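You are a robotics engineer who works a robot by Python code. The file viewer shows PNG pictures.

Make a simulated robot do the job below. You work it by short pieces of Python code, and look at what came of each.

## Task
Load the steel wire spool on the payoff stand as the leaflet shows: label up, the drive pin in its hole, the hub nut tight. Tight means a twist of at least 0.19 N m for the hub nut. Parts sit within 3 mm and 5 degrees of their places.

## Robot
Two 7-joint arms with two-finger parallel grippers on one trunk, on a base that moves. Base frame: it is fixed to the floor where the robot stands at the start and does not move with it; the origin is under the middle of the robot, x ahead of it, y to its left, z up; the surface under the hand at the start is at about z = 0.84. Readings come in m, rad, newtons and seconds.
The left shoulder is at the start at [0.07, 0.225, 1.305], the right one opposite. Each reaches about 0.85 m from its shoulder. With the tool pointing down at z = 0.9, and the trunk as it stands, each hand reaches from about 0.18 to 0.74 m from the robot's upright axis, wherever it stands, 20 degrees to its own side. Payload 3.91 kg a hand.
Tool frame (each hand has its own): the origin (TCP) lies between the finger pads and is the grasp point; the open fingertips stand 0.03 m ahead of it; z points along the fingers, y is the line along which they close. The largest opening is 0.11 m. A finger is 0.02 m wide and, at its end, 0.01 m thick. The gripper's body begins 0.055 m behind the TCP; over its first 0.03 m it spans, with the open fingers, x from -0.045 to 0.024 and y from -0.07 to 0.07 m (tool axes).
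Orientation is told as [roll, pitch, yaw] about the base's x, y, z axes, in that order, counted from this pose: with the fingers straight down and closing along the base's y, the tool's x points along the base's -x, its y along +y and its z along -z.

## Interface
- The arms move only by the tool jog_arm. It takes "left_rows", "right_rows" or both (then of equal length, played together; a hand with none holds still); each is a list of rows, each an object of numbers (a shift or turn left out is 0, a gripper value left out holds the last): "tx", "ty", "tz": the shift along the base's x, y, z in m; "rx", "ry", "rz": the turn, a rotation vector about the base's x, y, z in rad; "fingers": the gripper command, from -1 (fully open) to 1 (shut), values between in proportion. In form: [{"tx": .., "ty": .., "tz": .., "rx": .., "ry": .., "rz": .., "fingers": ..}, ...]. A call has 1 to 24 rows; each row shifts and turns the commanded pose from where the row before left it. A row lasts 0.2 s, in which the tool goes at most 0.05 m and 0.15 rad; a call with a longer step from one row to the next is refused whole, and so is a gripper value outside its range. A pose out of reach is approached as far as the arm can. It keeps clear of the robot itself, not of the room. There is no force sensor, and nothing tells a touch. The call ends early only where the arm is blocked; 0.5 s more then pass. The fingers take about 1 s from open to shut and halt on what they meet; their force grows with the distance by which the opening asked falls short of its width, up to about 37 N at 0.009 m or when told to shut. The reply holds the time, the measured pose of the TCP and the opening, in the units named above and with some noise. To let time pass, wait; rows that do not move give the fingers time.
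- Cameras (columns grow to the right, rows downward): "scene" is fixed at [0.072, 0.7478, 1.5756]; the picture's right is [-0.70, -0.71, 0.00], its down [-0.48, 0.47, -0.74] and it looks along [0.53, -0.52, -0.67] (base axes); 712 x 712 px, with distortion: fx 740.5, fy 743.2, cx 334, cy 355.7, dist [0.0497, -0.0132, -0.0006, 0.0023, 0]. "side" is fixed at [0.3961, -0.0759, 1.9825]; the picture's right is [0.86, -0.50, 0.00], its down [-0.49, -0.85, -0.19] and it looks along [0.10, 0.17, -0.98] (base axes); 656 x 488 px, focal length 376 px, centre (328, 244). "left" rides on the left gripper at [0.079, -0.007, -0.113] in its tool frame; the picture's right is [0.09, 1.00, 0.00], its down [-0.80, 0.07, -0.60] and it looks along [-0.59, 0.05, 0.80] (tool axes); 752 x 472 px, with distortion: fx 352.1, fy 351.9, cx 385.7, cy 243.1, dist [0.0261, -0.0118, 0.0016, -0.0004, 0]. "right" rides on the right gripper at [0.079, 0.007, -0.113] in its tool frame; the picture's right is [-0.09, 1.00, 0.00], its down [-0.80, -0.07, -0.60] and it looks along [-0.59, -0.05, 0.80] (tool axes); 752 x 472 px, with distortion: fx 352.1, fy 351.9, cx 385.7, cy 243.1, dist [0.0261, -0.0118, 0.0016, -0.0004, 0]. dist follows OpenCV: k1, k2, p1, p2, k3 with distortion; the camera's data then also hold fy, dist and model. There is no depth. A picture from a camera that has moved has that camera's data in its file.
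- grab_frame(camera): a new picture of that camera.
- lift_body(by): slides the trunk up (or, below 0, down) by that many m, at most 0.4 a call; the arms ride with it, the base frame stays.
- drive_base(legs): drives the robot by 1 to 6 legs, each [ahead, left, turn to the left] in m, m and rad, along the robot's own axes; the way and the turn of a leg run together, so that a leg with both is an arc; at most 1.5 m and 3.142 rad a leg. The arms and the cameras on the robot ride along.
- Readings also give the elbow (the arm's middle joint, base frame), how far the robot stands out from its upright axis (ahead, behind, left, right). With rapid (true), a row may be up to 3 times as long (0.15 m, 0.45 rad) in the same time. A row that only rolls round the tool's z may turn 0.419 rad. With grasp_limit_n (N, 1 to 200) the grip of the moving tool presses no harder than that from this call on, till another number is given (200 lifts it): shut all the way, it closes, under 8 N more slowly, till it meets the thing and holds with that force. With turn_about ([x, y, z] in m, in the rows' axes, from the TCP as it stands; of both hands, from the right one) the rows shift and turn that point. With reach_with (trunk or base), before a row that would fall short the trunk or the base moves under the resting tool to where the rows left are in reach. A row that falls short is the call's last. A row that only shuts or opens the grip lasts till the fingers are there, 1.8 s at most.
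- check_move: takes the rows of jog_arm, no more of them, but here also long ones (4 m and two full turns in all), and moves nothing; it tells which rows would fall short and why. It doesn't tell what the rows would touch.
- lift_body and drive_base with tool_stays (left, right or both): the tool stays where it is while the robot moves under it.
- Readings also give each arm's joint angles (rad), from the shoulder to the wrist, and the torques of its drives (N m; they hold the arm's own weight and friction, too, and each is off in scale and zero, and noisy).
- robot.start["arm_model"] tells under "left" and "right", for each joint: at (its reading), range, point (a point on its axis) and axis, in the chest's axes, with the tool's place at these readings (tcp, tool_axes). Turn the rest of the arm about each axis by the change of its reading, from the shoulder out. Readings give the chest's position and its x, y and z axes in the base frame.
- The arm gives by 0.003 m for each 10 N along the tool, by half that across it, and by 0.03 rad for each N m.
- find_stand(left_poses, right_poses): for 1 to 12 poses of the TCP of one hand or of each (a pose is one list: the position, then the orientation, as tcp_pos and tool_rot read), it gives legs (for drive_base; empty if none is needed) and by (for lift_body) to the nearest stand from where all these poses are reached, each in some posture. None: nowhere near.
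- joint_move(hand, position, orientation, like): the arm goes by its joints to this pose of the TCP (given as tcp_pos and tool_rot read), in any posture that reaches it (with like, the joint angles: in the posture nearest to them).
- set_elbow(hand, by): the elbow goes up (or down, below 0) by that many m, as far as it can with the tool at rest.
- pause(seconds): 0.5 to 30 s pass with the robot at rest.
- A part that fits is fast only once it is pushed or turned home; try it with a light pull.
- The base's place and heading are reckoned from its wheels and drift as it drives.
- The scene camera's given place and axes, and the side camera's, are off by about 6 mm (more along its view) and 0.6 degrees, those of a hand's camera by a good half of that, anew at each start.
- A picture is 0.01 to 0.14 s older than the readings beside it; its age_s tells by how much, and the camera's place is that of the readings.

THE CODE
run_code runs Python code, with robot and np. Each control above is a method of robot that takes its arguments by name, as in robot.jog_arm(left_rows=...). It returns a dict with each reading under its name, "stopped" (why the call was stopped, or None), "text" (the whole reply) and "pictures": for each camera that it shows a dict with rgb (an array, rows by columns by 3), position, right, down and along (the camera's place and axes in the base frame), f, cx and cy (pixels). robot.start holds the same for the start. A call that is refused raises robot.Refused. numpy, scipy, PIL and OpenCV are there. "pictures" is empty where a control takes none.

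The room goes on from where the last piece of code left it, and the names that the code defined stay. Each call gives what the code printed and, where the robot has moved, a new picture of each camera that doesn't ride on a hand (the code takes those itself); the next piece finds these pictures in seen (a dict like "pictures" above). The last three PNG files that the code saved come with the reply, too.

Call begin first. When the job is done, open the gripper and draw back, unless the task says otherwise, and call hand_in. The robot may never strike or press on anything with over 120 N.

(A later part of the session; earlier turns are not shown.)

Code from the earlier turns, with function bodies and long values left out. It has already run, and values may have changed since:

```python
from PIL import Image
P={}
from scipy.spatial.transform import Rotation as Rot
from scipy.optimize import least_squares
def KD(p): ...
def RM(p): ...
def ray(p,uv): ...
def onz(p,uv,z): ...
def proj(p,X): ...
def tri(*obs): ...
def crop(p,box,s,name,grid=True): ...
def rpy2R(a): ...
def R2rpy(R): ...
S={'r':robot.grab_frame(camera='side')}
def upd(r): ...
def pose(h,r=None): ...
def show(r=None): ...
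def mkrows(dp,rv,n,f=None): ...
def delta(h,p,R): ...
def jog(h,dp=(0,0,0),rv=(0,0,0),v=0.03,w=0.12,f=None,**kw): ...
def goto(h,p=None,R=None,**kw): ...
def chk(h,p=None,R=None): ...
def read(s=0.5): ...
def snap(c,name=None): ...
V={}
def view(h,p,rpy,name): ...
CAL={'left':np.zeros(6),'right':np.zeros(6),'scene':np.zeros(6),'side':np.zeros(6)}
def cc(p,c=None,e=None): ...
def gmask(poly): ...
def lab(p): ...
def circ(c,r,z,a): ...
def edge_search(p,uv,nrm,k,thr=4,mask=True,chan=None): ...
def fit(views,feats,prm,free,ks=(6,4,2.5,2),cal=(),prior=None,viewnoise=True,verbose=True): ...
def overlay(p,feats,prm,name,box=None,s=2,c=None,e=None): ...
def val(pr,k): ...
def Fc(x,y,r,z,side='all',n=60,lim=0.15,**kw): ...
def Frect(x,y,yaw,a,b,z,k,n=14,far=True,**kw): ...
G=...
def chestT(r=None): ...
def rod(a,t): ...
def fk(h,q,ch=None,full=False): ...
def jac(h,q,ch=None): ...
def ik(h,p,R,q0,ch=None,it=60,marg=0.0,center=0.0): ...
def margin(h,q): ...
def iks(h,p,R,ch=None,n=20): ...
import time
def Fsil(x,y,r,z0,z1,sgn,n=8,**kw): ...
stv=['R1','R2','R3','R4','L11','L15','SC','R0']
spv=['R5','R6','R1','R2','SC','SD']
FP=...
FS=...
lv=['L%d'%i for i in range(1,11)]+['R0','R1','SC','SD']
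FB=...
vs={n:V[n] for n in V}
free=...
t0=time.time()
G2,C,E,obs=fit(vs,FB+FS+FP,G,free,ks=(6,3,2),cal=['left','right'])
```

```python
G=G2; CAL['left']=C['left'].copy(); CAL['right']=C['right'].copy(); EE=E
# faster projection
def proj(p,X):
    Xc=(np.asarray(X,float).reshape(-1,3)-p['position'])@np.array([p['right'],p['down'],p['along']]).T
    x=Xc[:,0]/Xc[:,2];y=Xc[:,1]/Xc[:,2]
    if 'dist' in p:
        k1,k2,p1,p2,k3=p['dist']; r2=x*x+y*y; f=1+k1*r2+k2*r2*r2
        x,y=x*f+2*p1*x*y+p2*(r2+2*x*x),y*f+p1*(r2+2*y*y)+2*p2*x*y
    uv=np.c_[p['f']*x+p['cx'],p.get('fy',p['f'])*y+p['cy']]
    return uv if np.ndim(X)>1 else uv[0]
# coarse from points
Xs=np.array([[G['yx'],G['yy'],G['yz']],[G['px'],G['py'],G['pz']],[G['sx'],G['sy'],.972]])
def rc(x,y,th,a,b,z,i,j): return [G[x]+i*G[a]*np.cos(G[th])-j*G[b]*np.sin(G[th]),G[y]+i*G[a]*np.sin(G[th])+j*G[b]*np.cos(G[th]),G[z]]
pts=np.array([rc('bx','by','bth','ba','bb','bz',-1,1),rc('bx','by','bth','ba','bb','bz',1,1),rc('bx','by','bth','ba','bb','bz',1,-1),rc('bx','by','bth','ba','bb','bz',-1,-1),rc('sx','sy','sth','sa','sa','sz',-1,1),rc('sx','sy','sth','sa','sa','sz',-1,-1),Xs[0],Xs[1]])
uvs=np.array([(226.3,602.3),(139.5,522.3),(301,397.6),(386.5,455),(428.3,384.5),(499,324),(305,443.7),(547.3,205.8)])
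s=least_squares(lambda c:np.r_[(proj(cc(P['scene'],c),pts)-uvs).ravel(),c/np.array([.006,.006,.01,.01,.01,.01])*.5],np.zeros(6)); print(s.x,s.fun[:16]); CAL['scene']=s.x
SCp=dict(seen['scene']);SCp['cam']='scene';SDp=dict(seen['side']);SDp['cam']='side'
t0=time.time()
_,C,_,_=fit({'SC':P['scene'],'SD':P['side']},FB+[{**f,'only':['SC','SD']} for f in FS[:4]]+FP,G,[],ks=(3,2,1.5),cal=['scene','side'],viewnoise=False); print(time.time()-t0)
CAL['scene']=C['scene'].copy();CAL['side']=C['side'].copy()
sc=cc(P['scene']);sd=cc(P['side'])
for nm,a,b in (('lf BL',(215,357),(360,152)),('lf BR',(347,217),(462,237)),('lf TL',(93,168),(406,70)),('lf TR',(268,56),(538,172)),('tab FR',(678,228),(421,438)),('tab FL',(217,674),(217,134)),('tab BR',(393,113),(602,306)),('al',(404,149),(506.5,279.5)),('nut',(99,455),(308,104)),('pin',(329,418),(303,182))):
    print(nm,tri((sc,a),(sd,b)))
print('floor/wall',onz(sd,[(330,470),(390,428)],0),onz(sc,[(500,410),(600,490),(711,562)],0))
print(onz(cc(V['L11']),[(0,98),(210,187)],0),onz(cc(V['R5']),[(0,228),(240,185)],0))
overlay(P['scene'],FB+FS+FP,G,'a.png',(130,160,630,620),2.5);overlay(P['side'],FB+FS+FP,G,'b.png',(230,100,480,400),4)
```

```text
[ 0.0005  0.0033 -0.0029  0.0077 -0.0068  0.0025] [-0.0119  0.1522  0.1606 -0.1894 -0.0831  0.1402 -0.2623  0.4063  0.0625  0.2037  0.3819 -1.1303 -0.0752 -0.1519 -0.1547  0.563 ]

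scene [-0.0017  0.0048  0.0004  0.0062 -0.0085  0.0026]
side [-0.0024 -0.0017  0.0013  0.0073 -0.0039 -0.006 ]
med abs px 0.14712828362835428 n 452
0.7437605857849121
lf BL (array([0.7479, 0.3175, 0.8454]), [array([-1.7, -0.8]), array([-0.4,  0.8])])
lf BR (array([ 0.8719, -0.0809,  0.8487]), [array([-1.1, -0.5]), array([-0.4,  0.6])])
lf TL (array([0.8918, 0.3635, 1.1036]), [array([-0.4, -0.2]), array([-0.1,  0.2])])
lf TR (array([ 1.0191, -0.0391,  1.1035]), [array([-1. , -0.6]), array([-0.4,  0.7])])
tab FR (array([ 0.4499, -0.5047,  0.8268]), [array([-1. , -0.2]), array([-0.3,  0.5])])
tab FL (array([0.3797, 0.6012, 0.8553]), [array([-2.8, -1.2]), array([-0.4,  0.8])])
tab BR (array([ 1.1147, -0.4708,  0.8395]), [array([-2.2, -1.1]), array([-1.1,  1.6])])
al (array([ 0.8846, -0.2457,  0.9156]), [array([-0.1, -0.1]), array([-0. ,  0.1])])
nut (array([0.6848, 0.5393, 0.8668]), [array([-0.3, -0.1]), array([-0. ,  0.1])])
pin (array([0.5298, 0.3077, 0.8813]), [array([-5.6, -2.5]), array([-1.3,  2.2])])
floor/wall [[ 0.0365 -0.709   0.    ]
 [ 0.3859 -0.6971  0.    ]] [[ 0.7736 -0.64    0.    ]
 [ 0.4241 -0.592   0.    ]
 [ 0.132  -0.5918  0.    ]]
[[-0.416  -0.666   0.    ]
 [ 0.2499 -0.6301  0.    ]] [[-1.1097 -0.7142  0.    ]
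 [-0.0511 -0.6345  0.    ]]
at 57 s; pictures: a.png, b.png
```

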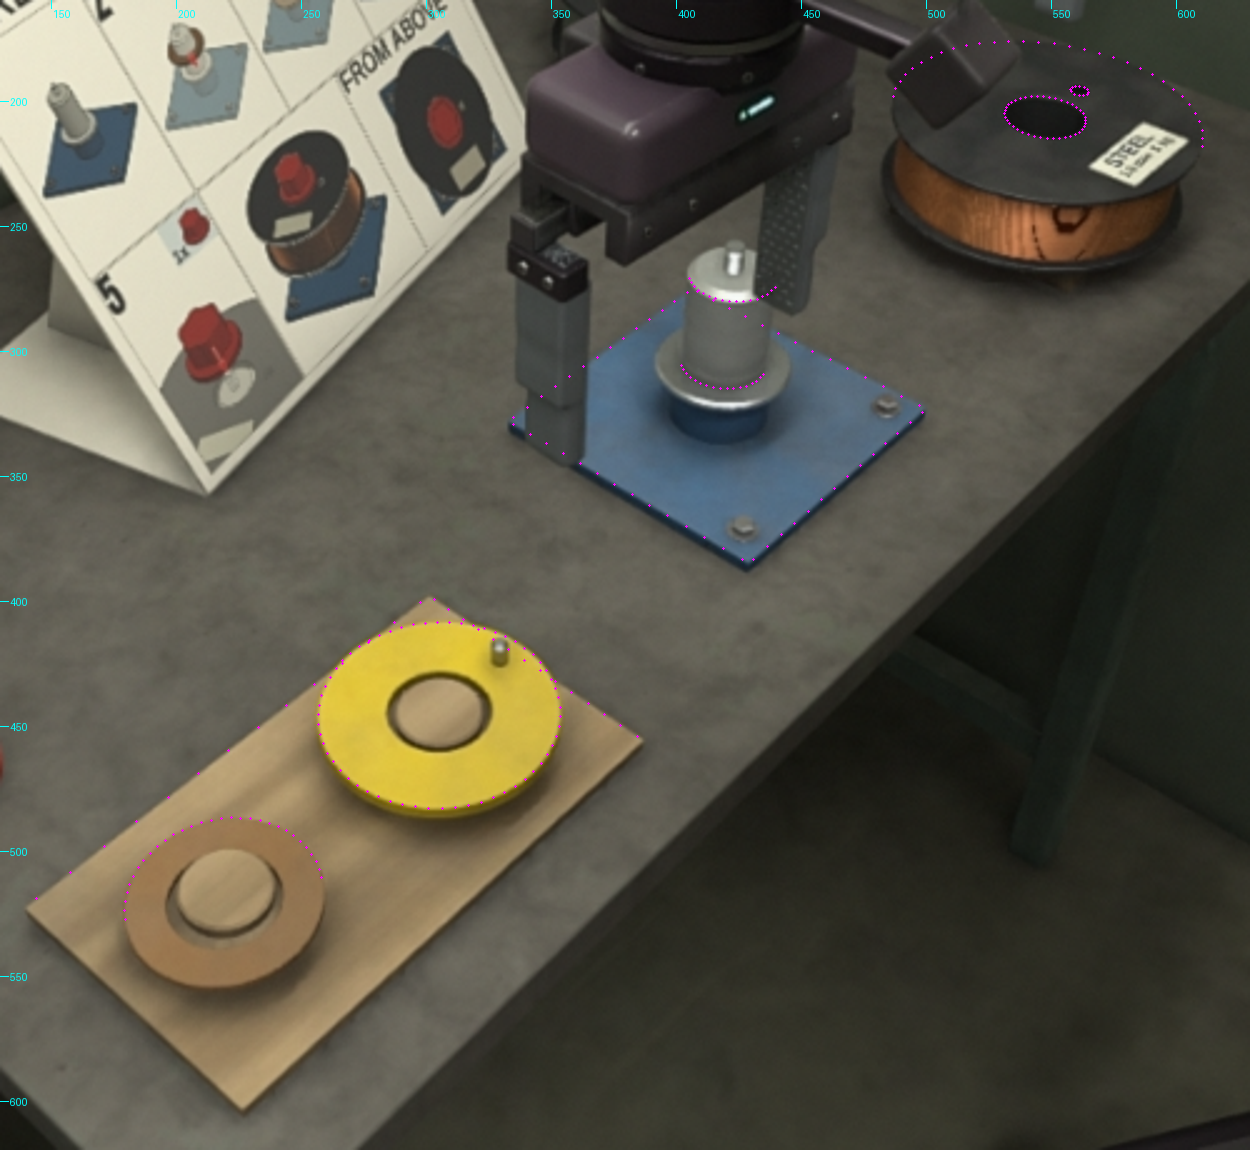

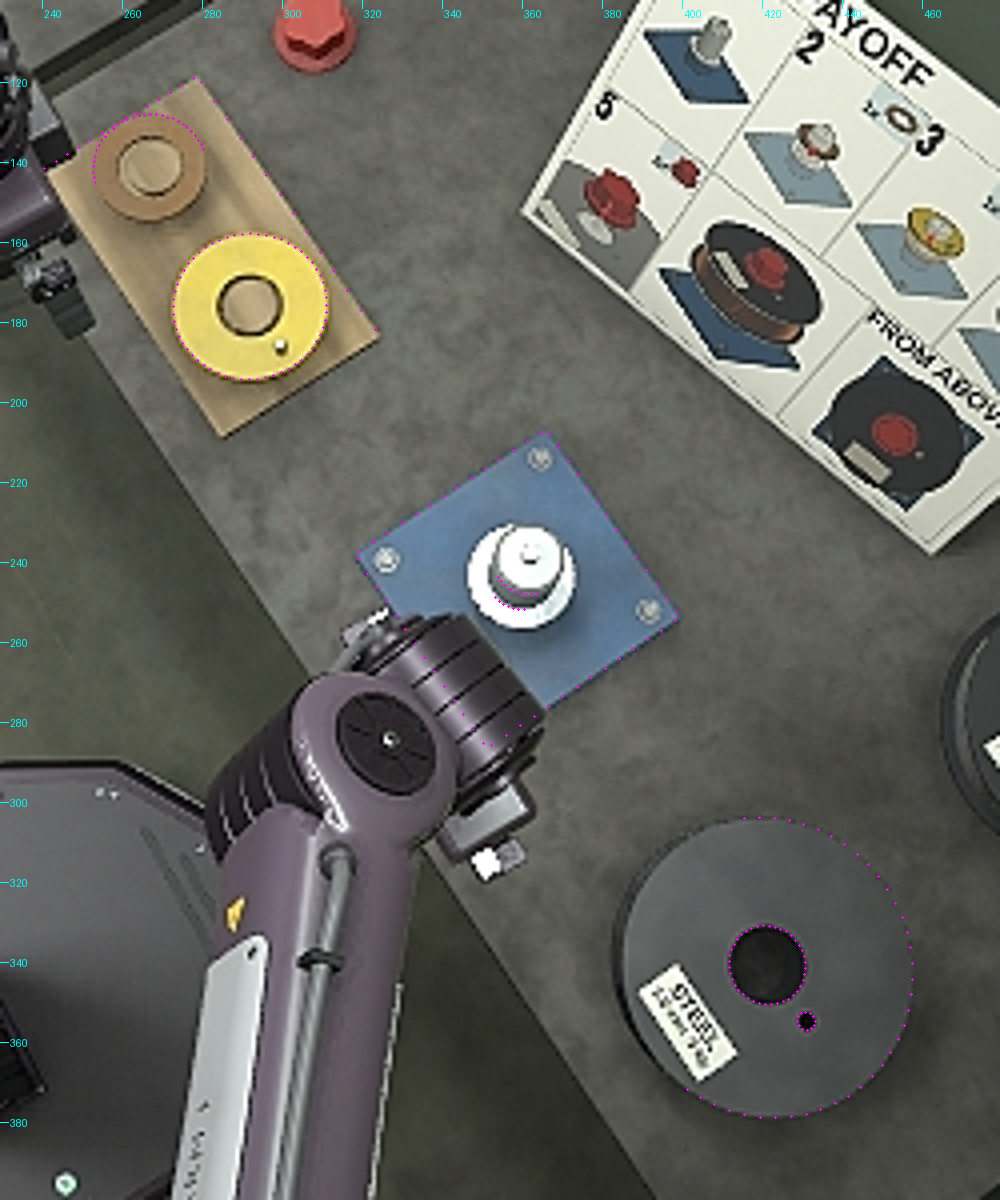

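```python
def toolcam(p):
    q=cc(p); R=p['R']; t=p['tcp']
    o=dict(q); o['position']=R.T@(q['position']-t)
    for k in('right','down','along'): o[k]=R.T@q[k]
    return o
for h in('left','right'):
    T=[toolcam(V[n]) for n in V if V[n]['cam']==h and 'R' in V[n]]
    print(h,np.mean([t['position'] for t in T],0),np.std([t['position'] for t in T],0),np.mean([t['along'] for t in T],0),np.std([t['along'] for t in T],0))
TC={}
for h in('left','right'):
    T=[toolcam(V[n]) for n in V if V[n]['cam']==h and 'R' in V[n]]
    TC[h]={k:v for k,v in T[0].items() if k in('f','fy','cx','cy','dist','cam')}
    for k in('position','right','down','along'): TC[h][k]=np.mean([t[k] for t in T],0)
def onplane(p,uv,n,d):
    r=ray(p,uv);o=np.array(p['position']);n=np.array(n,float); return o+r*((d-o@n)/(r@n))[...,None]
print(onplane(TC['left'],[(138,270),(622,302),(78,353),(669,378)],(1,0,0),.024))
print(onplane(TC['left'],[(257,163),(235,162),(211,191),(192,193),(505,186),(524,186),(546,218),(565,224),(86,292),(105,264),(650,335)],(1,0,0),.010))
print(onplane(TC['left'],[(261,203),(495,220)],(1,0,0),-.010))
print('pin base',onz(cc(V['L9'],None,EE['L9']),(227,130),G['yz']),'pin top',tri((cc(V['L9']),(225,143)),(cc(V['L7']),(381.5,277.5)),(cc(V['L2']),(231.5,141.5)),(cc(V['L4']),(372.5,214)),(cc(V['L3']),(285,213))))
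crop(V['L9'],(190,100,270,180),10,'a.png');crop(V['L1'],(40,140,280,380),4,'b.png')
ch0=chestT()
for dz in (0,-.1,-.2):
  for pit in (0,-.5):
    ch=(ch0[0]+[0,0,dz],ch0[1])
    print('dz',dz,'pitch',pit)
    for q in iks('left',[.585,.058,.92],rpy2R([0,pit,-0.3]),ch,n=8): print('  ',q,round(margin('left',q).min(),2),fk('left',q,ch,True)[2][3])
```

```text
left [ 0.0773 -0.0046 -0.1143] [0.001  0.0009 0.0011] [-0.5924  0.0536  0.8039] [0.0009 0.0013 0.0006]
right [ 0.079   0.0046 -0.1146] [0.0008 0.001  0.001 ] [-0.5921 -0.0523  0.8042] [0.0012 0.0019 0.0009]
[[ 0.024  -0.0518 -0.0579]
 [ 0.024   0.0538 -0.0576]
 [ 0.024  -0.0501 -0.0782]
 [ 0.024   0.0519 -0.0767]]
[[ 0.01   -0.054   0.0279]
 [ 0.01   -0.0629  0.0271]
 [ 0.01   -0.0627  0.0012]
 [ 0.01   -0.0684 -0.0013]
 [ 0.01    0.0543  0.026 ]
 [ 0.01    0.0634  0.0276]
 [ 0.01    0.0635  0.001 ]
 [ 0.01    0.0695 -0.0023]
 [ 0.01   -0.0714 -0.0519]
 [ 0.01   -0.0734 -0.0415]
 [ 0.01    0.0701 -0.0543]]
[[-0.01   -0.0548  0.0282]
 [-0.01    0.0563  0.0296]]
pin base [0.5223 0.3042 0.871 ] pin top (array([0.5212, 0.3053, 0.8829]), [array([0. , 0.7]), array([ 0.3, -1.3]), array([-0.6,  0.1]), array([0.3, 0.1]), array([-1.1,  0.1])])
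dz 0 pitch 0
   [ 0.5926 -0.1622 -0.3823  1.1328  0.4712 -1.7582 -0.3584] 0.24 [0.2512 0.168  1.0684]
dz 0 pitch -0.5
   [ 0.4214  0.1605 -0.43    1.4988 -0.7839 -1.2143  0.9408] 0.56 [0.2094 0.2635 1.0387]
   [ 0.9601  0.4765 -1.191   1.4571 -0.9944 -0.7398  1.7945] 0.47 [0.3009 0.3447 1.1511]
dz -0.1 pitch 0
   [ 1.7372  0.1195 -1.9813  1.0529 -1.307   0.335   2.2147] 0.16 [0.3686 0.241  1.2444]
dz -0.1 pitch -0.5
   [ 1.3943  0.52   -1.4807  1.5923 -1.1737 -0.4804  2.2082] 0.29 [0.3377 0.3553 1.1571]
dz -0.2 pitch 0
   [ 1.9994  0.0859 -2.1067  1.1035 -1.3233  0.6005  2.2474] 0.14 [0.3489 0.2319 1.2181]
dz -0.2 pitch -0.5
   [ 1.7842  0.5069 -1.6784  1.6531 -1.2184 -0.19    2.4079] 0.25 [0.3376 0.3517 1.1582]
   [ 0.5599 -0.0772 -0.3979  1.769   0.3607 -1.8306 -0.2097] 0.18 [0.2453 0.1929 0.8595]
at 57 s; pictures: a.png, b.png
```

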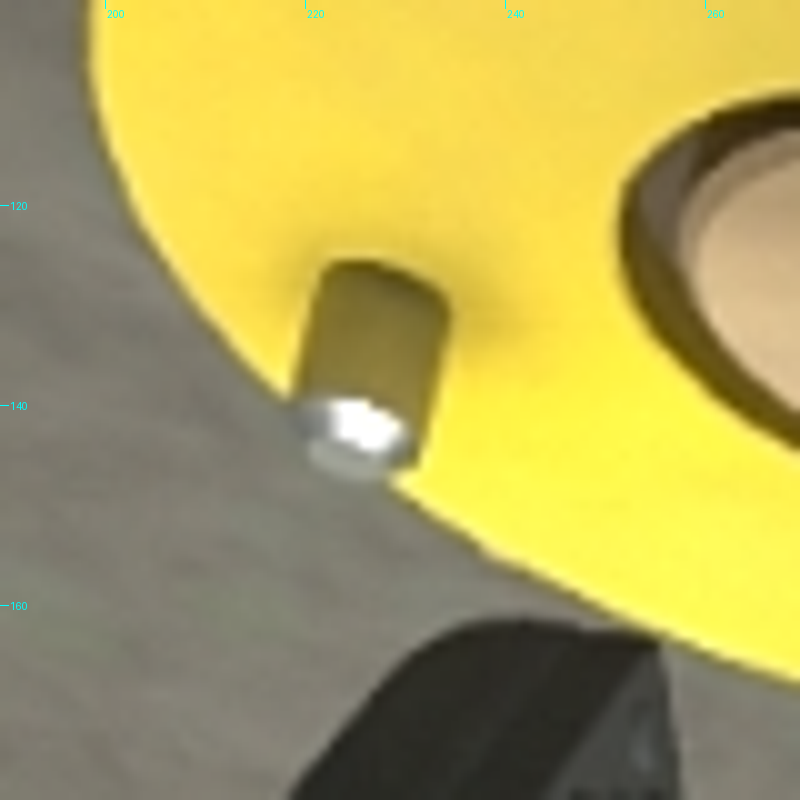

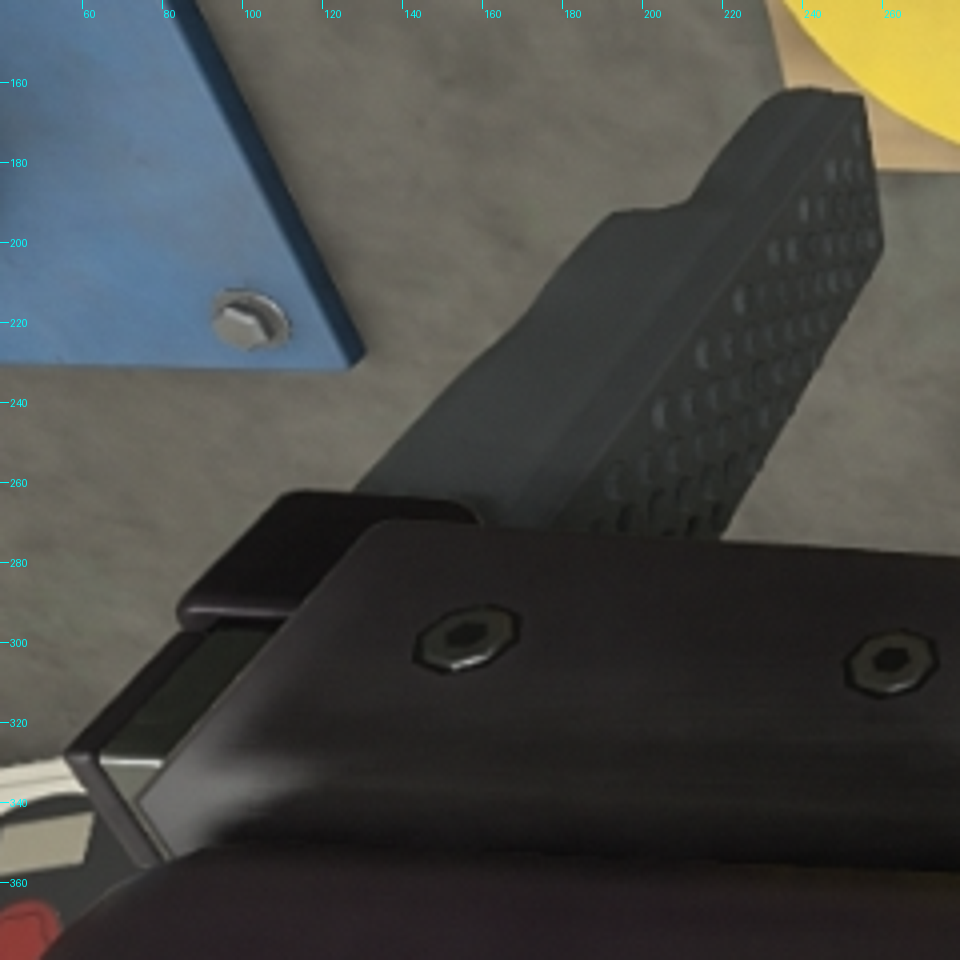

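```python
for n in V:
    p=V[n]
    if 'R' not in p: continue
    R=p['R']; t=p['tcp']; nom=np.array([.079,-.007 if p['cam']=='left' else .007,-.113])
    d=np.array(p['position'])-(t+R@nom)
    e=EE[n]; M=RM(p)
    # shift of the seen scene at 0.28 m caused by E
    q0=cc(p);q1=cc(p,None,e); sh=(q1['position']+.28*q1['along'])-(q0['position']+.28*q0['along'])
    print(n,'cam-tcp world',np.round(d*1000,1),'tool',np.round(R.T@d*1000,1),'E shift',np.round(sh*1000,1))
for i in range(5):
    read(); p=snap('left'); print(p['tcp'],S['r']['left_tool_rot'],p['position'],p['along'])
```

```text
L1 cam-tcp world [ 0.9 -0.6 -1. ] tool [-0.9 -0.6  1. ] E shift [ 0.8  0.  -0. ]
L2 cam-tcp world [ 3.8 -0.1 -1.7] tool [-3.  -0.2  2.9] E shift [-0.5  0.3  0.5]
L3 cam-tcp world [ 1.6  1.2 -1.3] tool [-0.1  2.   1.3] E shift [-0.2 -0.8  0.3]
L4 cam-tcp world [ 0.7 -0.1 -1.2] tool [-0.1  0.7  1.2] E shift [ 0.3 -0.1  0.3]
L5 cam-tcp world [ 0.6 -0.4 -0.6] tool [0.2 0.7 0.6] E shift [-0.1  0.1 -0.1]
L6 cam-tcp world [-1.3  0.8  0.6] tool [-1.3 -0.8 -0.6] E shift [ 0.1 -0.1 -0.2]
L7 cam-tcp world [ 1.6 -1.  -1.1] tool [-1.   1.6  1.1] E shift [ 0.   0.8 -0.3]
L8 cam-tcp world [1.9 1.6 0.4] tool [-2.4  0.2 -0.5] E shift [-0.5 -0.6 -0.8]
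L9 cam-tcp world [ 0.5 -0.1 -0.9] tool [ 0.1 -0.1  1. ] E shift [0.2 0.2 0.5]
L10 cam-tcp world [ 2.4 -0.2  0.5] tool [-2.5 -0.2 -0.5] E shift [-0.2  0.3 -0.1]
R1 cam-tcp world [1.8 0.2 0.5] tool [-1.8  0.2 -0.5] E shift [ 0.2  0.3 -0.2]
R2 cam-tcp world [ 0.6 -1.1  0.2] tool [-0.4 -1.2  0.1] E shift [-0.1  0.1 -0.6]
R3 cam-tcp world [-0.2  0.1 -0.5] tool [ 0.2 -0.1  0.5] E shift [ 0.3 -0.   0.2]
R4 cam-tcp world [-1.4 -1.2 -1.4] tool [-1.4 -1.3  1.4] E shift [-0.4  0.1  0.1]
R5 cam-tcp world [ 1.6 -1.9  0.9] tool [-1.9  1.6 -0.9] E shift [-0.5  0.2 -0.2]
R6 cam-tcp world [-0.3 -0.1 -1.8] tool [-0.3 -0.1  1.8] E shift [ 0.2 -0.2  0.2]
L11 cam-tcp world [ 1.3 -0.1  1.2] tool [-0.7  1.2 -1.2] E shift [ 0.1 -0.   0.1]
L15 cam-tcp world [1.1 0.6 0.6] tool [-0.7  1.2 -0.3] E shift [-0.2 -0.4  0. ]
[0.459  0.1718 0.9973] [0.008, -0.597, -0.702] [0.3566 0.2495 1.047 ] [ 0.7559 -0.5655 -0.3299]
[0.459  0.1718 0.9973] [0.008, -0.597, -0.702] [0.3566 0.2495 1.0469] [ 0.7558 -0.5656 -0.33  ]
[0.459  0.1718 0.9973] [0.008, -0.597, -0.702] [0.3566 0.2495 1.0469] [ 0.7558 -0.5656 -0.33  ]
[0.459  0.1718 0.9973] [0.008, -0.597, -0.702] [0.3566 0.2495 1.0469] [ 0.7558 -0.5656 -0.3299]
[0.459  0.1718 0.9973] [0.008, -0.597, -0.702] [0.3566 0.2495 1.0469] [ 0.7558 -0.5656 -0.3299]
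at 60 s; pictures: scene, side
```

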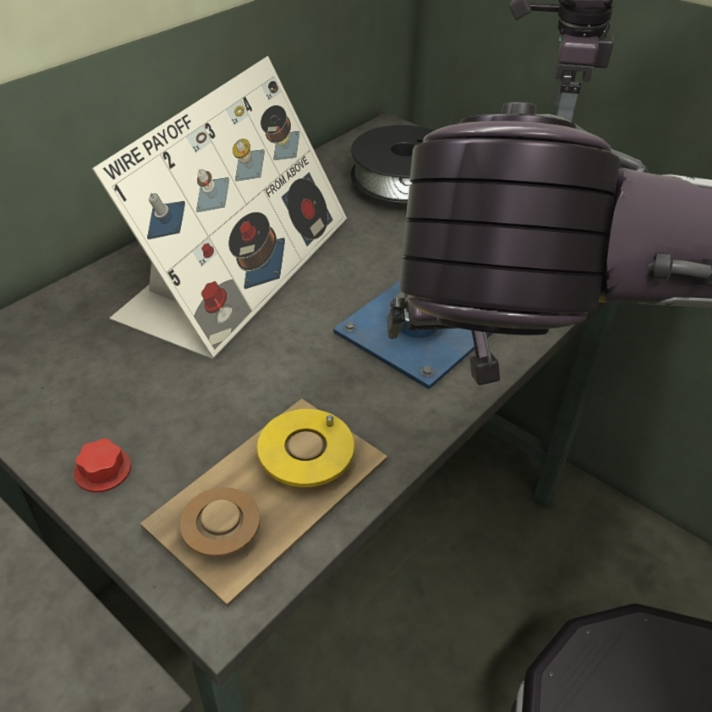

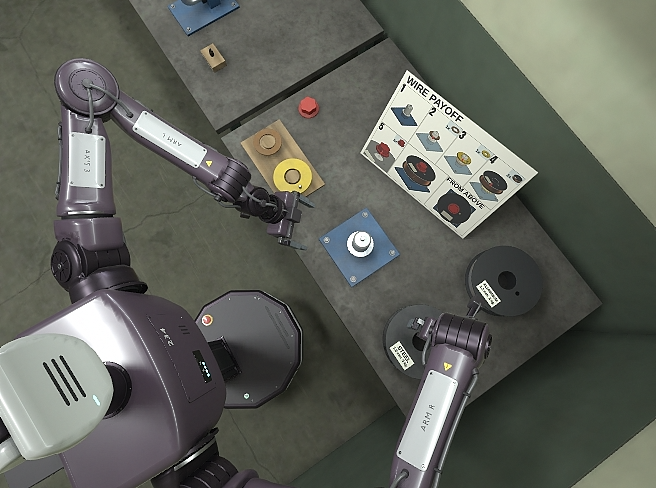

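```python
NOM={}
for h,sg in(('left',-1),('right',1)):
    Ms=[RM(V[n])@V[n]['R'] for n in V if V[n]['cam']==h and 'R' in V[n]]
    M=Rot.from_matrix(np.array(Ms)).mean().as_matrix(); NOM[h]=[np.array([.0783,sg*.0068,-.1126]),M]; print(M)
# symmetric mount: average both
F=np.diag([1,-1,1.]);Fc_=np.diag([-1,1,1.])
Ml=Rot.from_matrix(np.array([NOM['left'][1],Fc_@NOM['right'][1]@F])).mean().as_matrix(); print(Ml)
NOM['left'][1]=Ml;NOM['right'][1]=Fc_@Ml@F
def hp_from(p):
    o,M=NOM[p['cam']]; R=RM(p).T@M; return np.array(p['position'])-R@o,R
def snap(c,name=None):
    r=robot.grab_frame(camera=c); p=r['pictures'][c]; p['cam']=c
    if c in('left','right'): p['tcp'],p['R']=hp_from(p)
    p['base']=S['r']['robot x, y, heading']
    if name: Image.fromarray(p['rgb']).save(name)
    return p
def hp(h):
    p=snap(h); return p['tcp'],p['R']
def delta(h,p,R):
    p0,Rc=hp(h)
    dp=np.zeros(3) if p is None else np.array(p)-p0
    rv=np.zeros(3) if R is None else Rot.from_matrix(R@Rc.T).as_rotvec()
    return dp,rv
def okmove(h,p,R):
    dp,rv=delta(h,p,R); t=robot.check_move(**{h+'_rows':mkrows(dp,rv,12)})['text']
    if 'every row' not in t: print(t); return False
    return True
def go(h,p,R=None,**kw):
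    assert okmove(h,p,R); r=goto(h,p,R,**kw); assert not r['stopped'],r['stopped']; return r
def fine(h,p,R,tol=.0004,tr=.004,n=4):
    for i in range(n):
        dp,rv=delta(h,p,R)
        if np.linalg.norm(dp)<tol and np.linalg.norm(rv)<tr: break
        jog(h,dp,rv,v=.01); read()
    dp,rv=delta(h,p,R); print('fine',h,i,np.round(dp*1000,2),np.round(rv*1000,1))
for h in('left','right'):
    p=snap(h); T=toolcam(p)
    for k in('position','right','down','along'): TC[h][k]=T[k]
    print(h,T['position'],p['tcp'],pose(h)[0],R2rpy(p['R']))
go('left',[0.42,0.33,1.16],rpy2R([0,-0.6,-0.2]))
show()
for q in iks('left',[0.42,0.33,1.16],rpy2R([0,-0.6,-0.2]),n=12): print(q,margin('left',q).min(),fk('left',q,None,True)[2][3])
for q in iks('left',[.5,.493,.885],rpy2R([0,-0.6,0]),n=12): print('pick',q,margin('left',q).min(),fk('left',q,None,True)[2][3])
for q in iks('left',[.575,.06,.91],rpy2R([0,-0.6,-.4]),n=12): print('place',q,margin('left',q).min(),fk('left',q,None,True)[2][3])
```

```text
[[ 0.0885  0.9961  0.    ]
 [-0.801   0.0712 -0.5945]
 [-0.5921  0.0526  0.8041]]
[[-0.0882  0.9961 -0.0002]
 [-0.8009 -0.071  -0.5946]
 [-0.5923 -0.0523  0.804 ]]
[[ 0.0884  0.9961  0.0001]
 [-0.8009  0.0711 -0.5945]
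 [-0.5922  0.0525  0.8041]]
left [ 0.0776 -0.0049 -0.1144] [0.4592 0.1724 0.9981] [0.459  0.1718 0.9973] [ 0.0052 -0.599  -0.7024]
right [ 0.0792  0.0045 -0.1146] [ 0.5848 -0.2414  1.099 ] [ 0.5841 -0.2412  1.0996] [-0.0009 -0.0043 -2.596 ]
left [0.4218 0.3296 1.159 ] [-0.006 -0.597 -0.199] w 0.1099 q [-0.25, 1.361, 0.688, 2.358, -1.485, -0.119, 2.033] tau [6.86, 9.85, 6.67, -0.57, 1.27, -0.17, -0.06] elb [0.073, 0.5201, 1.2575]
right [ 0.584  -0.2406  1.0998] [-0.002 -0.004 -2.598] w 0.1101 q [2.037, 0.51, -2.211, 1.306, -1.293, 0.492, -1.382] tau [17.62, -1.72, 5.43, -3.32, 0.14, 0.08, 0.06] elb [0.317, -0.3581, 1.4185]
t 62.6 stopped None base [0.0022, 0.0007, -0.001] chest [0.0055, 0.0014, 1.3077]
[ 0.9873  1.7734 -0.736   2.3816 -1.1342 -0.0168  2.0819] 0.13164673145631856 [0.0399 0.5211 1.3466]
[ 0.6375  1.9127 -0.4749  2.3936 -0.9603  0.0278  2.1202] 0.11963415565331736 [0.0308 0.5102 1.3927]
[-0.5171  1.4045  0.9128  2.3586 -1.4135 -0.1033  2.0326] 0.052533325016457466 [0.0649 0.523  1.2725]
pick [ 0.2603  1.3843 -0.7785  1.5519 -0.4453 -0.1581  1.4999] 0.9614143425869264 [0.1028 0.5168 1.2447]
pick [-0.1187  0.7533  0.2837  1.4846 -0.9044 -0.5287  0.8778] 0.561657997235888 [0.0647 0.434  1.0923]
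pick [ 0.0332  0.3812  0.6246  1.457  -1.0329 -0.8466  0.4842] 0.43317860213169634 [0.0964 0.3472 1.0346]
pick [ 0.6485 -0.2459  1.2122  1.5456  0.507  -1.2989 -1.7111] 0.15555118637231805 [0.2551 0.1699 1.0765]
pick [ 1.7433  0.3123  2.5009  1.5101  0.7634 -0.3621  2.8465] 0.06477245581990676 [0.3515 0.3281 1.3404]
pick [-1.1334  2.0204  0.1094  1.5728  0.038  -0.072   2.0153] 0.018474061640506134 [0.1995 0.4937 1.3461]
place [ 0.452   0.3667 -0.6418  1.5608 -0.7268 -0.9645  1.0395] 0.7392716828249642 [0.2097 0.321  1.0592]
place [ 0.819   0.5592 -1.1467  1.5557 -0.7597 -0.7408  1.5197] 0.7064102465624591 [0.2696 0.3683 1.1337]
place [ 0.2053  0.0638 -0.3142  1.5993 -0.3918 -1.1413  0.3441] 0.4652187068823565 [0.1508 0.2376 1.0183]
at 63 s; pictures: scene, side
```

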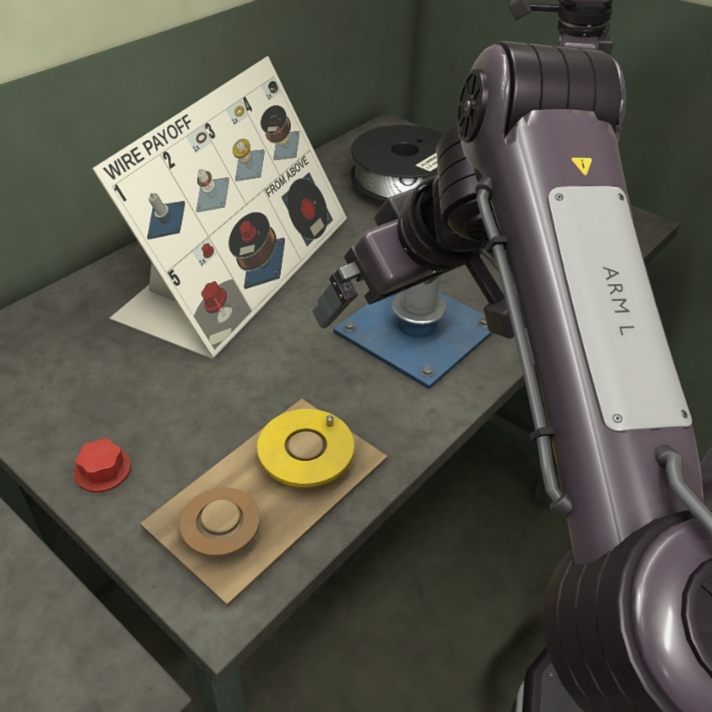

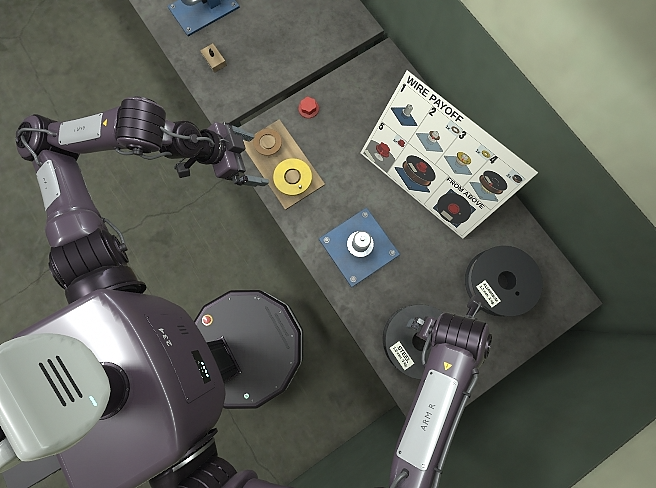

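```python
Rw=rpy2R([0,-0.6,0]); gz=0.021
W=np.array([G['wx'],G['wy'],0.8672])
pw=W-Rw[:,2]*gz
go('left',[0.46,0.47,1.02],Rw); show()
go('left',pw+[0,0,0.05],Rw); read(); fine('left',pw+[0,0,0.05],Rw); show()
p=snap('left'); V['Lw']=p
FW=[Fc('wx','wy','wr','wz','far'),Fc('wx','wy','wi','wz','all',n=40)]
overlay(p,FW,G,'a.png')
```

```text
left [0.4591 0.4699 1.02  ] [ 0.008 -0.602 -0.004] w 0.1099 q [-0.653, 1.192, 0.679, 1.948, -1.042, -0.323, 1.531] tau [6.42, 9.81, 8.61, 2.74, 1.17, 0.04, -0.01] elb [0.0222, 0.5066, 1.2132]
right [ 0.5841 -0.2388  1.1008] [-0.001 -0.004 -2.598] w 0.1101 q [2.046, 0.51, -2.211, 1.304, -1.3, 0.499, -1.388] tau [17.36, -1.41, 5.33, -3.14, 0.11, -0.03, 0.02] elb [0.3157, -0.3558, 1.413]
t 65.0 stopped None base [0.0022, 0.0007, -0.001] chest [0.0055, 0.0015, 1.3011]
fine left 3 [ 0.34 -0.4  -1.18] [ 8.2 -1.6  2.1]
left [0.4943 0.4929 0.9359] [-0.007 -0.596  0.003] w 0.1099 q [-0.323, 1.421, -0.045, 1.688, -0.604, -0.18, 1.518] tau [8.7, 12.26, 9.25, 1.34, 1.23, 0.03, -0.09] elb [0.0737, 0.5198, 1.2554]
right [ 0.5839 -0.2389  1.1007] [-0.001 -0.004 -2.598] w 0.1101 q [2.04, 0.511, -2.211, 1.307, -1.295, 0.494, -1.384] tau [17.76, -1.83, 5.39, -3.06, 0.13, 0.09, 0.07] elb [0.313, -0.3587, 1.4195]
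t 72.3 stopped None base [0.0022, 0.0007, -0.001] chest [0.0061, 0.0008, 1.3035]
at 72 s; pictures: scene, side, a.png
```

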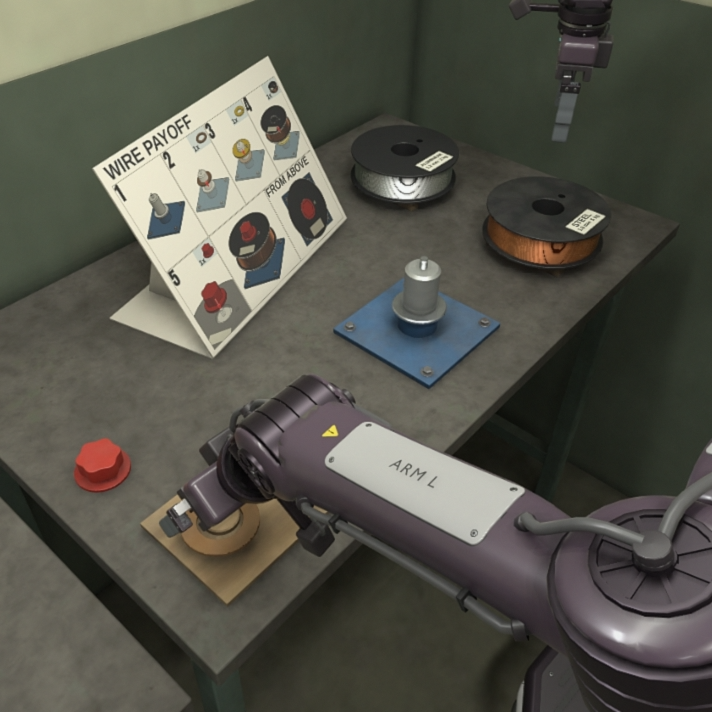

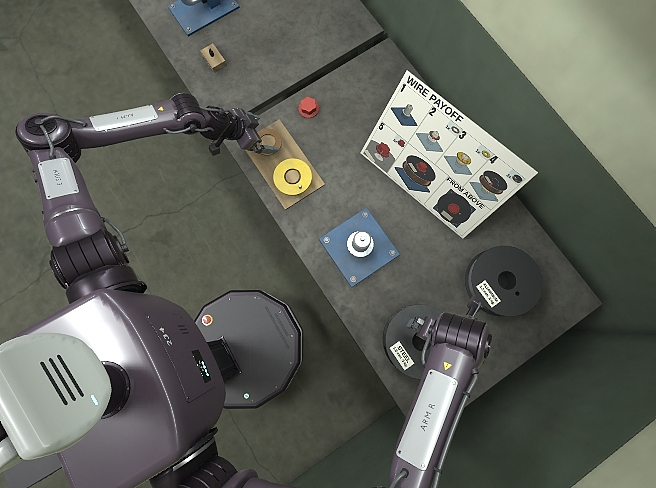

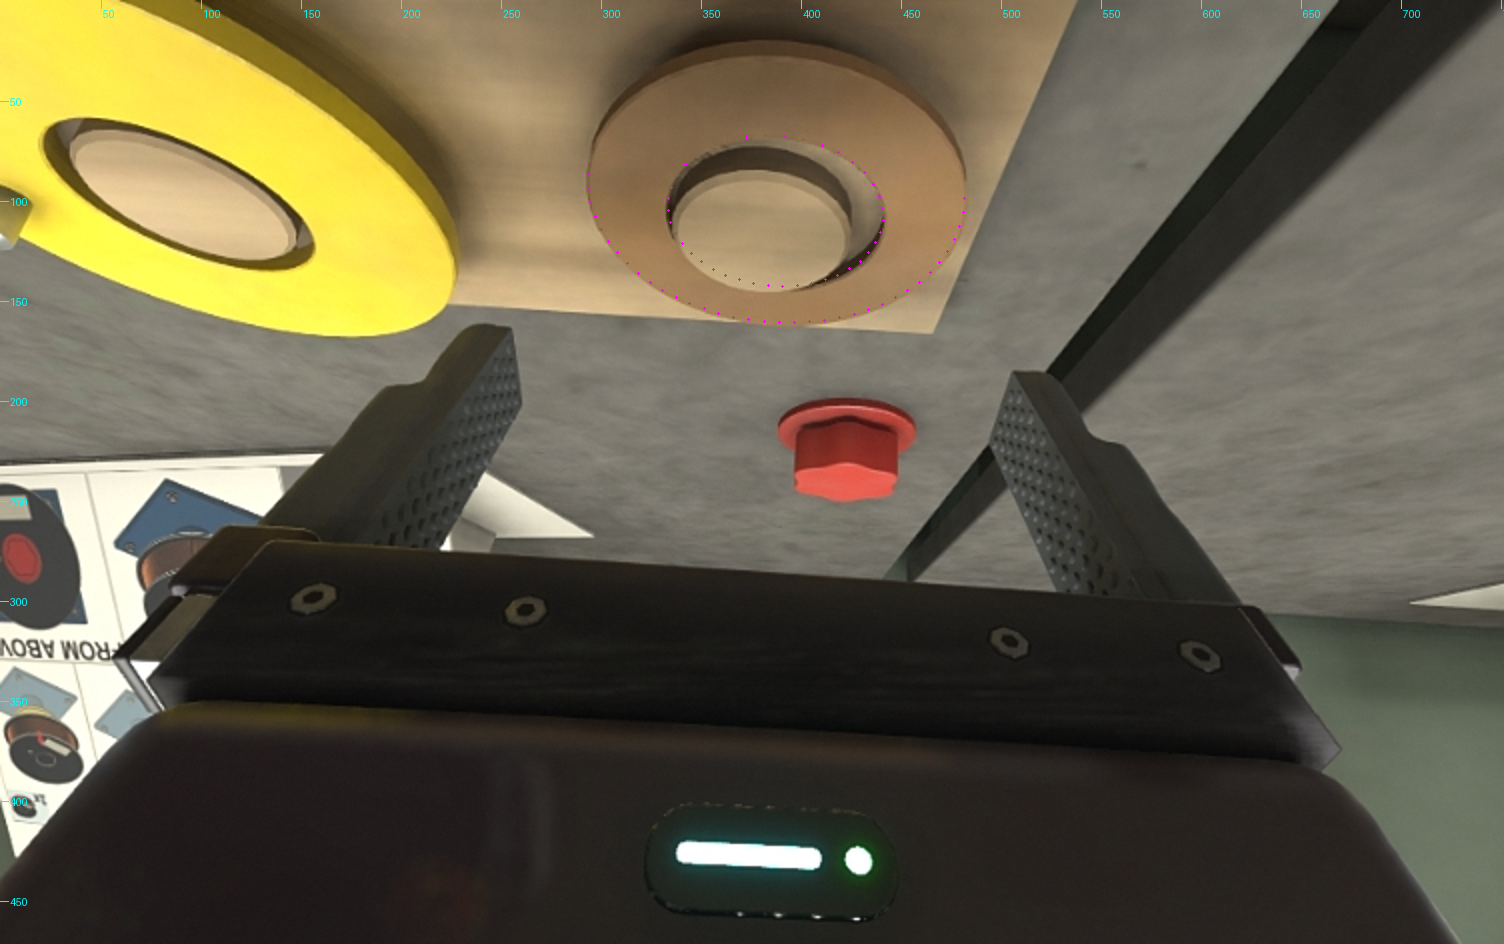

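```python
def perr(h,p,R,tag=''):
    dp,rv=delta(h,p,R); print(tag,np.round(-dp*1000,2),np.round(-rv*1000,1)); return dp,rv
p0,Rr=hp('left')
perr('left',p0,Rr,'start')
for k in range(2):
    jog('left'); perr('left',p0,Rr,'zero row')
read(1.5); perr('left',p0,Rr,'wait')
for k in range(5):
    jog('left',(0,0,0.001)); perr('left',p0,Rr,'z+1')
for k in range(5):
    jog('left',(0,0,-0.001)); perr('left',p0,Rr,'z-1')
for k in range(4):
    jog('left',(0,0.001,0)); perr('left',p0,Rr,'y+1')
for k in range(4):
    jog('left',(0,-0.001,0)); perr('left',p0,Rr,'y-1')
for k in range(4):
    jog('left',rv=(0.004,0,0)); perr('left',p0,Rr,'rx+4')
read(1.5); perr('left',p0,Rr,'wait')
```

```text
start [-0. -0. -0.] [-0. -0. -0.]
zero row [0.1  0.01 0.11] [ 0.  -0.1  0.1]
zero row [0.11 0.01 0.13] [-0.1 -0.2  0.1]
wait [0.1  0.01 0.11] [ 0.  -0.1  0.1]
z+1 [ 0.83 -0.11  1.24] [1.6 1.3 0.9]
z+1 [0.16 0.1  0.87] [ 1.5 -1.2  0.2]
z+1 [-0.07  0.02  0.6 ] [ 1.3 -0.7  0.4]
z+1 [-0.2  -0.37  4.23] [ 2.2 -0.1  0.1]
z+1 [0.61 0.46 4.39] [2.5 1.8 1.1]
z-1 [-1.43  0.56  2.46] [0.6 2.7 0.2]
z-1 [-0.81  0.59  2.81] [0.3 2.3 0.6]
z-1 [ 0.16 -1.47  1.01] [-0.5  0.7  0.4]
z-1 [-0.05 -0.28  1.73] [ 2.4 -0.9 -0.7]
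z-1 [-0.56  1.1   0.18] [0.8 1.  1.2]
y+1 [ 0.13  0.99 -0.64] [3.3 1.2 1. ]
y+1 [-1.05  1.56 -0.81] [1.  0.9 0.1]
y+1 [-0.65  3.03 -1.12] [ 3.2  1.1 -1. ]
y+1 [-0.47  5.04 -1.18] [1.3 1.4 0.6]
y-1 [ 0.6   2.29 -1.71] [ 0.2  0.1 -0.9]
y-1 [ 0.87  0.63 -1.08] [ 0.6  0.7 -0.8]
y-1 [-0.32  0.16 -0.52] [1.1 0.2 0.8]
y-1 [-0.29 -0.54 -1.14] [ 1.2  1.9 -0.7]
rx+4 [ 0.8  -0.66 -1.31] [11.2 -0.1  0.7]
rx+4 [ 0.79 -0.77 -1.24] [11.7  0.1  0.5]
rx+4 [ 0.9  -0.68 -1.21] [11.5 -0.1  0.4]
rx+4 [-0.11 -1.2  -0.41] [23.9  2.1  0.3]
wait [ 0.25 -1.48 -0.42] [23.7  3.   0.4]
at 86 s; pictures: scene, side
```

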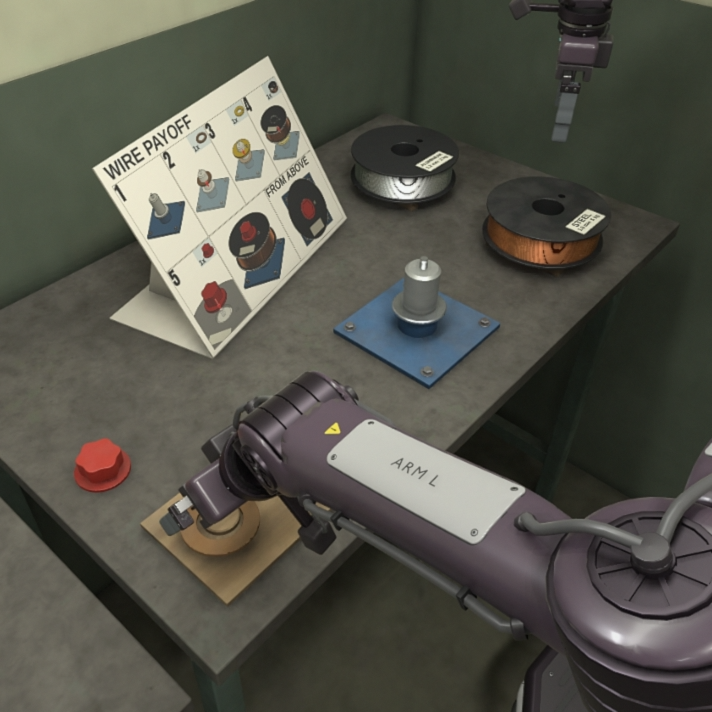

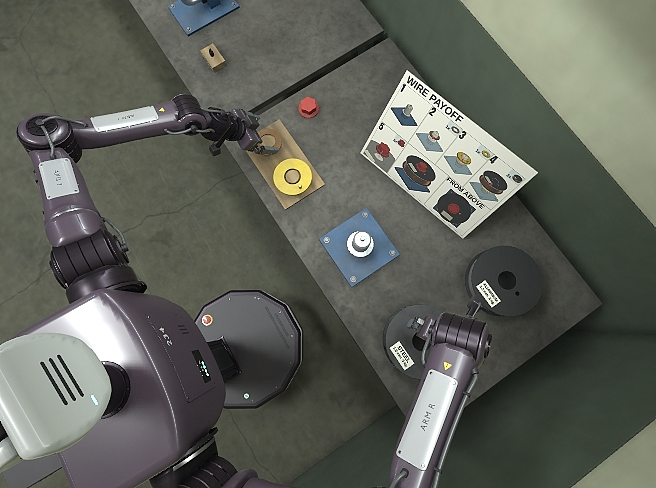

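```python
def fine(h,p,R,tol=.0007,tr=.008,n=8,wt=(1,1,1)):
    for i in range(n+1):
        dp,rv=delta(h,p,R)
        if (np.linalg.norm(dp*wt)<tol and np.linalg.norm(rv)<tr) or i==n: break
        g=1 if np.linalg.norm(dp)>.004 else .5; gr=1 if np.linalg.norm(rv)>.02 else .45
        jog(h,dp*g,rv*gr,v=.01); read()
    print('fine',h,i,np.round(-dp*1000,2),np.round(-rv*1000,1))
_,_,_,_=fit({'a':V['Lw']},FW[:1]+[Fc('wx','wy','wr','wz','near')],G,['wx','wy','wr'],ks=(3,2),viewnoise=False)
fine('left',pw+[0,0,0.02],Rw)
go('left',pw,Rw,v=.01); read(); fine('left',pw,Rw); show()
p=snap('left'); V['Lw2']=p
overlay(p,FW,G,'a.png')
```

```text
wx=0.5086(0.1) wy=0.4932(0.1) wr=0.0452(0.1)
med abs px 0.11031270626626277 n 54
fine left 4 [ 0.11 -0.05  0.05] [1.2 0.  1.8]
fine left 1 [ 0.09  0.05 -0.35] [1.3 0.1 4. ]
left [0.4948 0.4922 0.884 ] [ 0.001 -0.6    0.002] w 0.1099 q [-0.175, 1.25, -0.19, 1.583, -0.576, -0.239, 1.349] tau [8.3, 13.02, 8.83, 2.61, 1.25, 0.14, -0.1] elb [0.072, 0.5086, 1.2066]
right [ 0.584  -0.2389  1.1007] [-0.001 -0.004 -2.598] w 0.1101 q [2.04, 0.511, -2.211, 1.307, -1.295, 0.494, -1.384] tau [17.64, -1.86, 5.38, -3.41, 0.13, 0.05, 0.08] elb [0.313, -0.3587, 1.4195]
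t 94.2 stopped None base [0.0022, 0.0007, -0.001] chest [0.0061, 0.0008, 1.3035]
at 94 s; pictures: scene, side, a.png
```

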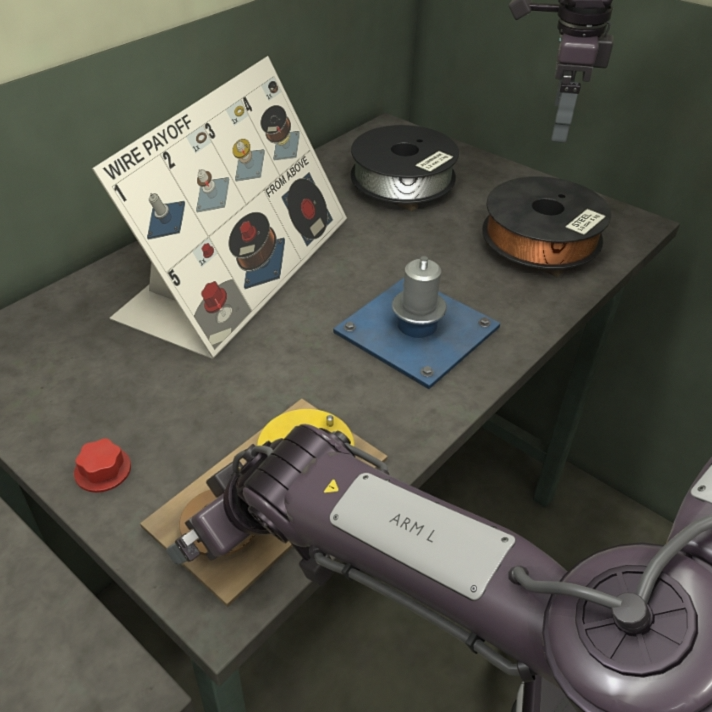

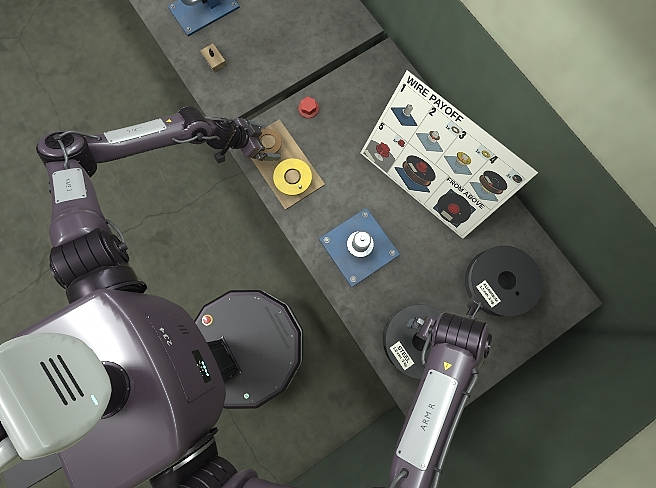

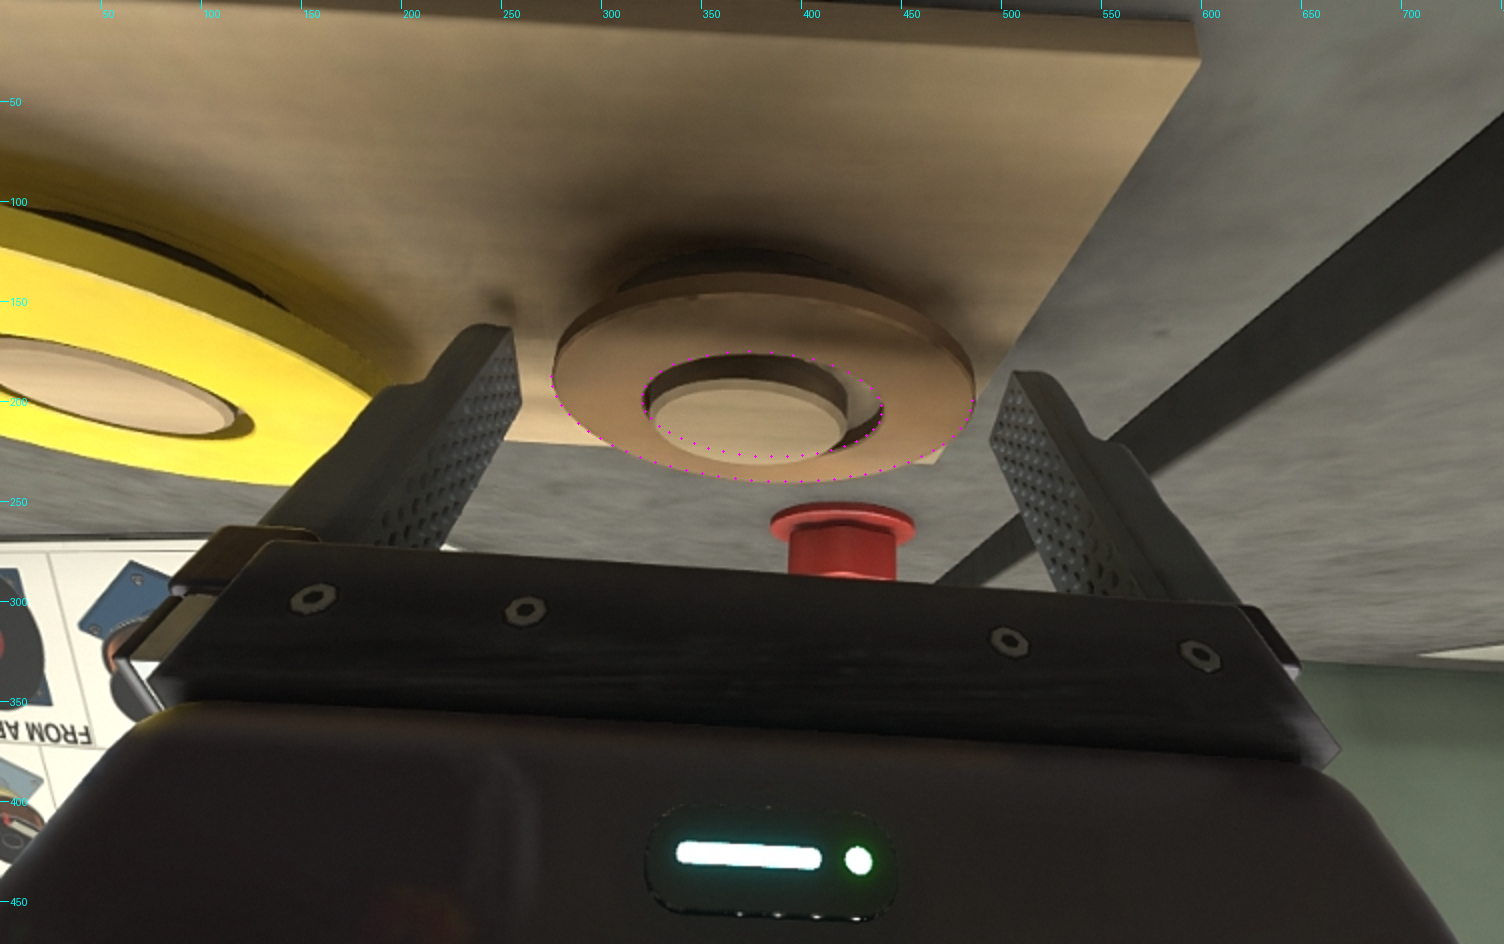

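```python
def grip(h,f,lim=None):
    kw={} if lim is None else dict(grasp_limit_n=lim)
    r=upd(robot.jog_arm(**{h+'_rows':[dict(fingers=float(f))]},**kw)); read(); print(h,'width',S['r'][h+'_width'],r['stopped']); return r
def fw(w): return 1-2*w/0.11
grip('left',1,15)
p=snap('left','a.png')
jog('left',(0,0,0.03),v=.006); read(); show()
p=snap('left'); V['Lw3']=p
crop(p,(230,90,530,290),4,'b.png')
```

```text
left width 0.0887 None
left [0.4952 0.4913 0.9155] [-0.001 -0.598  0.001] w 0.0887 q [-0.237, 1.333, -0.113, 1.649, -0.611, -0.223, 1.438] tau [8.48, 12.6, 8.96, 2.59, 1.34, 0.11, -0.09] elb [0.071, 0.5163, 1.2293]
right [ 0.584  -0.2389  1.1007] [-0.001 -0.004 -2.598] w 0.1101 q [2.04, 0.511, -2.211, 1.307, -1.295, 0.494, -1.384] tau [17.71, -1.31, 5.58, -3.09, 0.1, 0.01, 0.1] elb [0.313, -0.3587, 1.4195]
t 98.3 stopped None base [0.0022, 0.0007, -0.001] chest [0.0062, 0.0008, 1.3035]
at 98 s; pictures: scene, side, a.png, b.png
```

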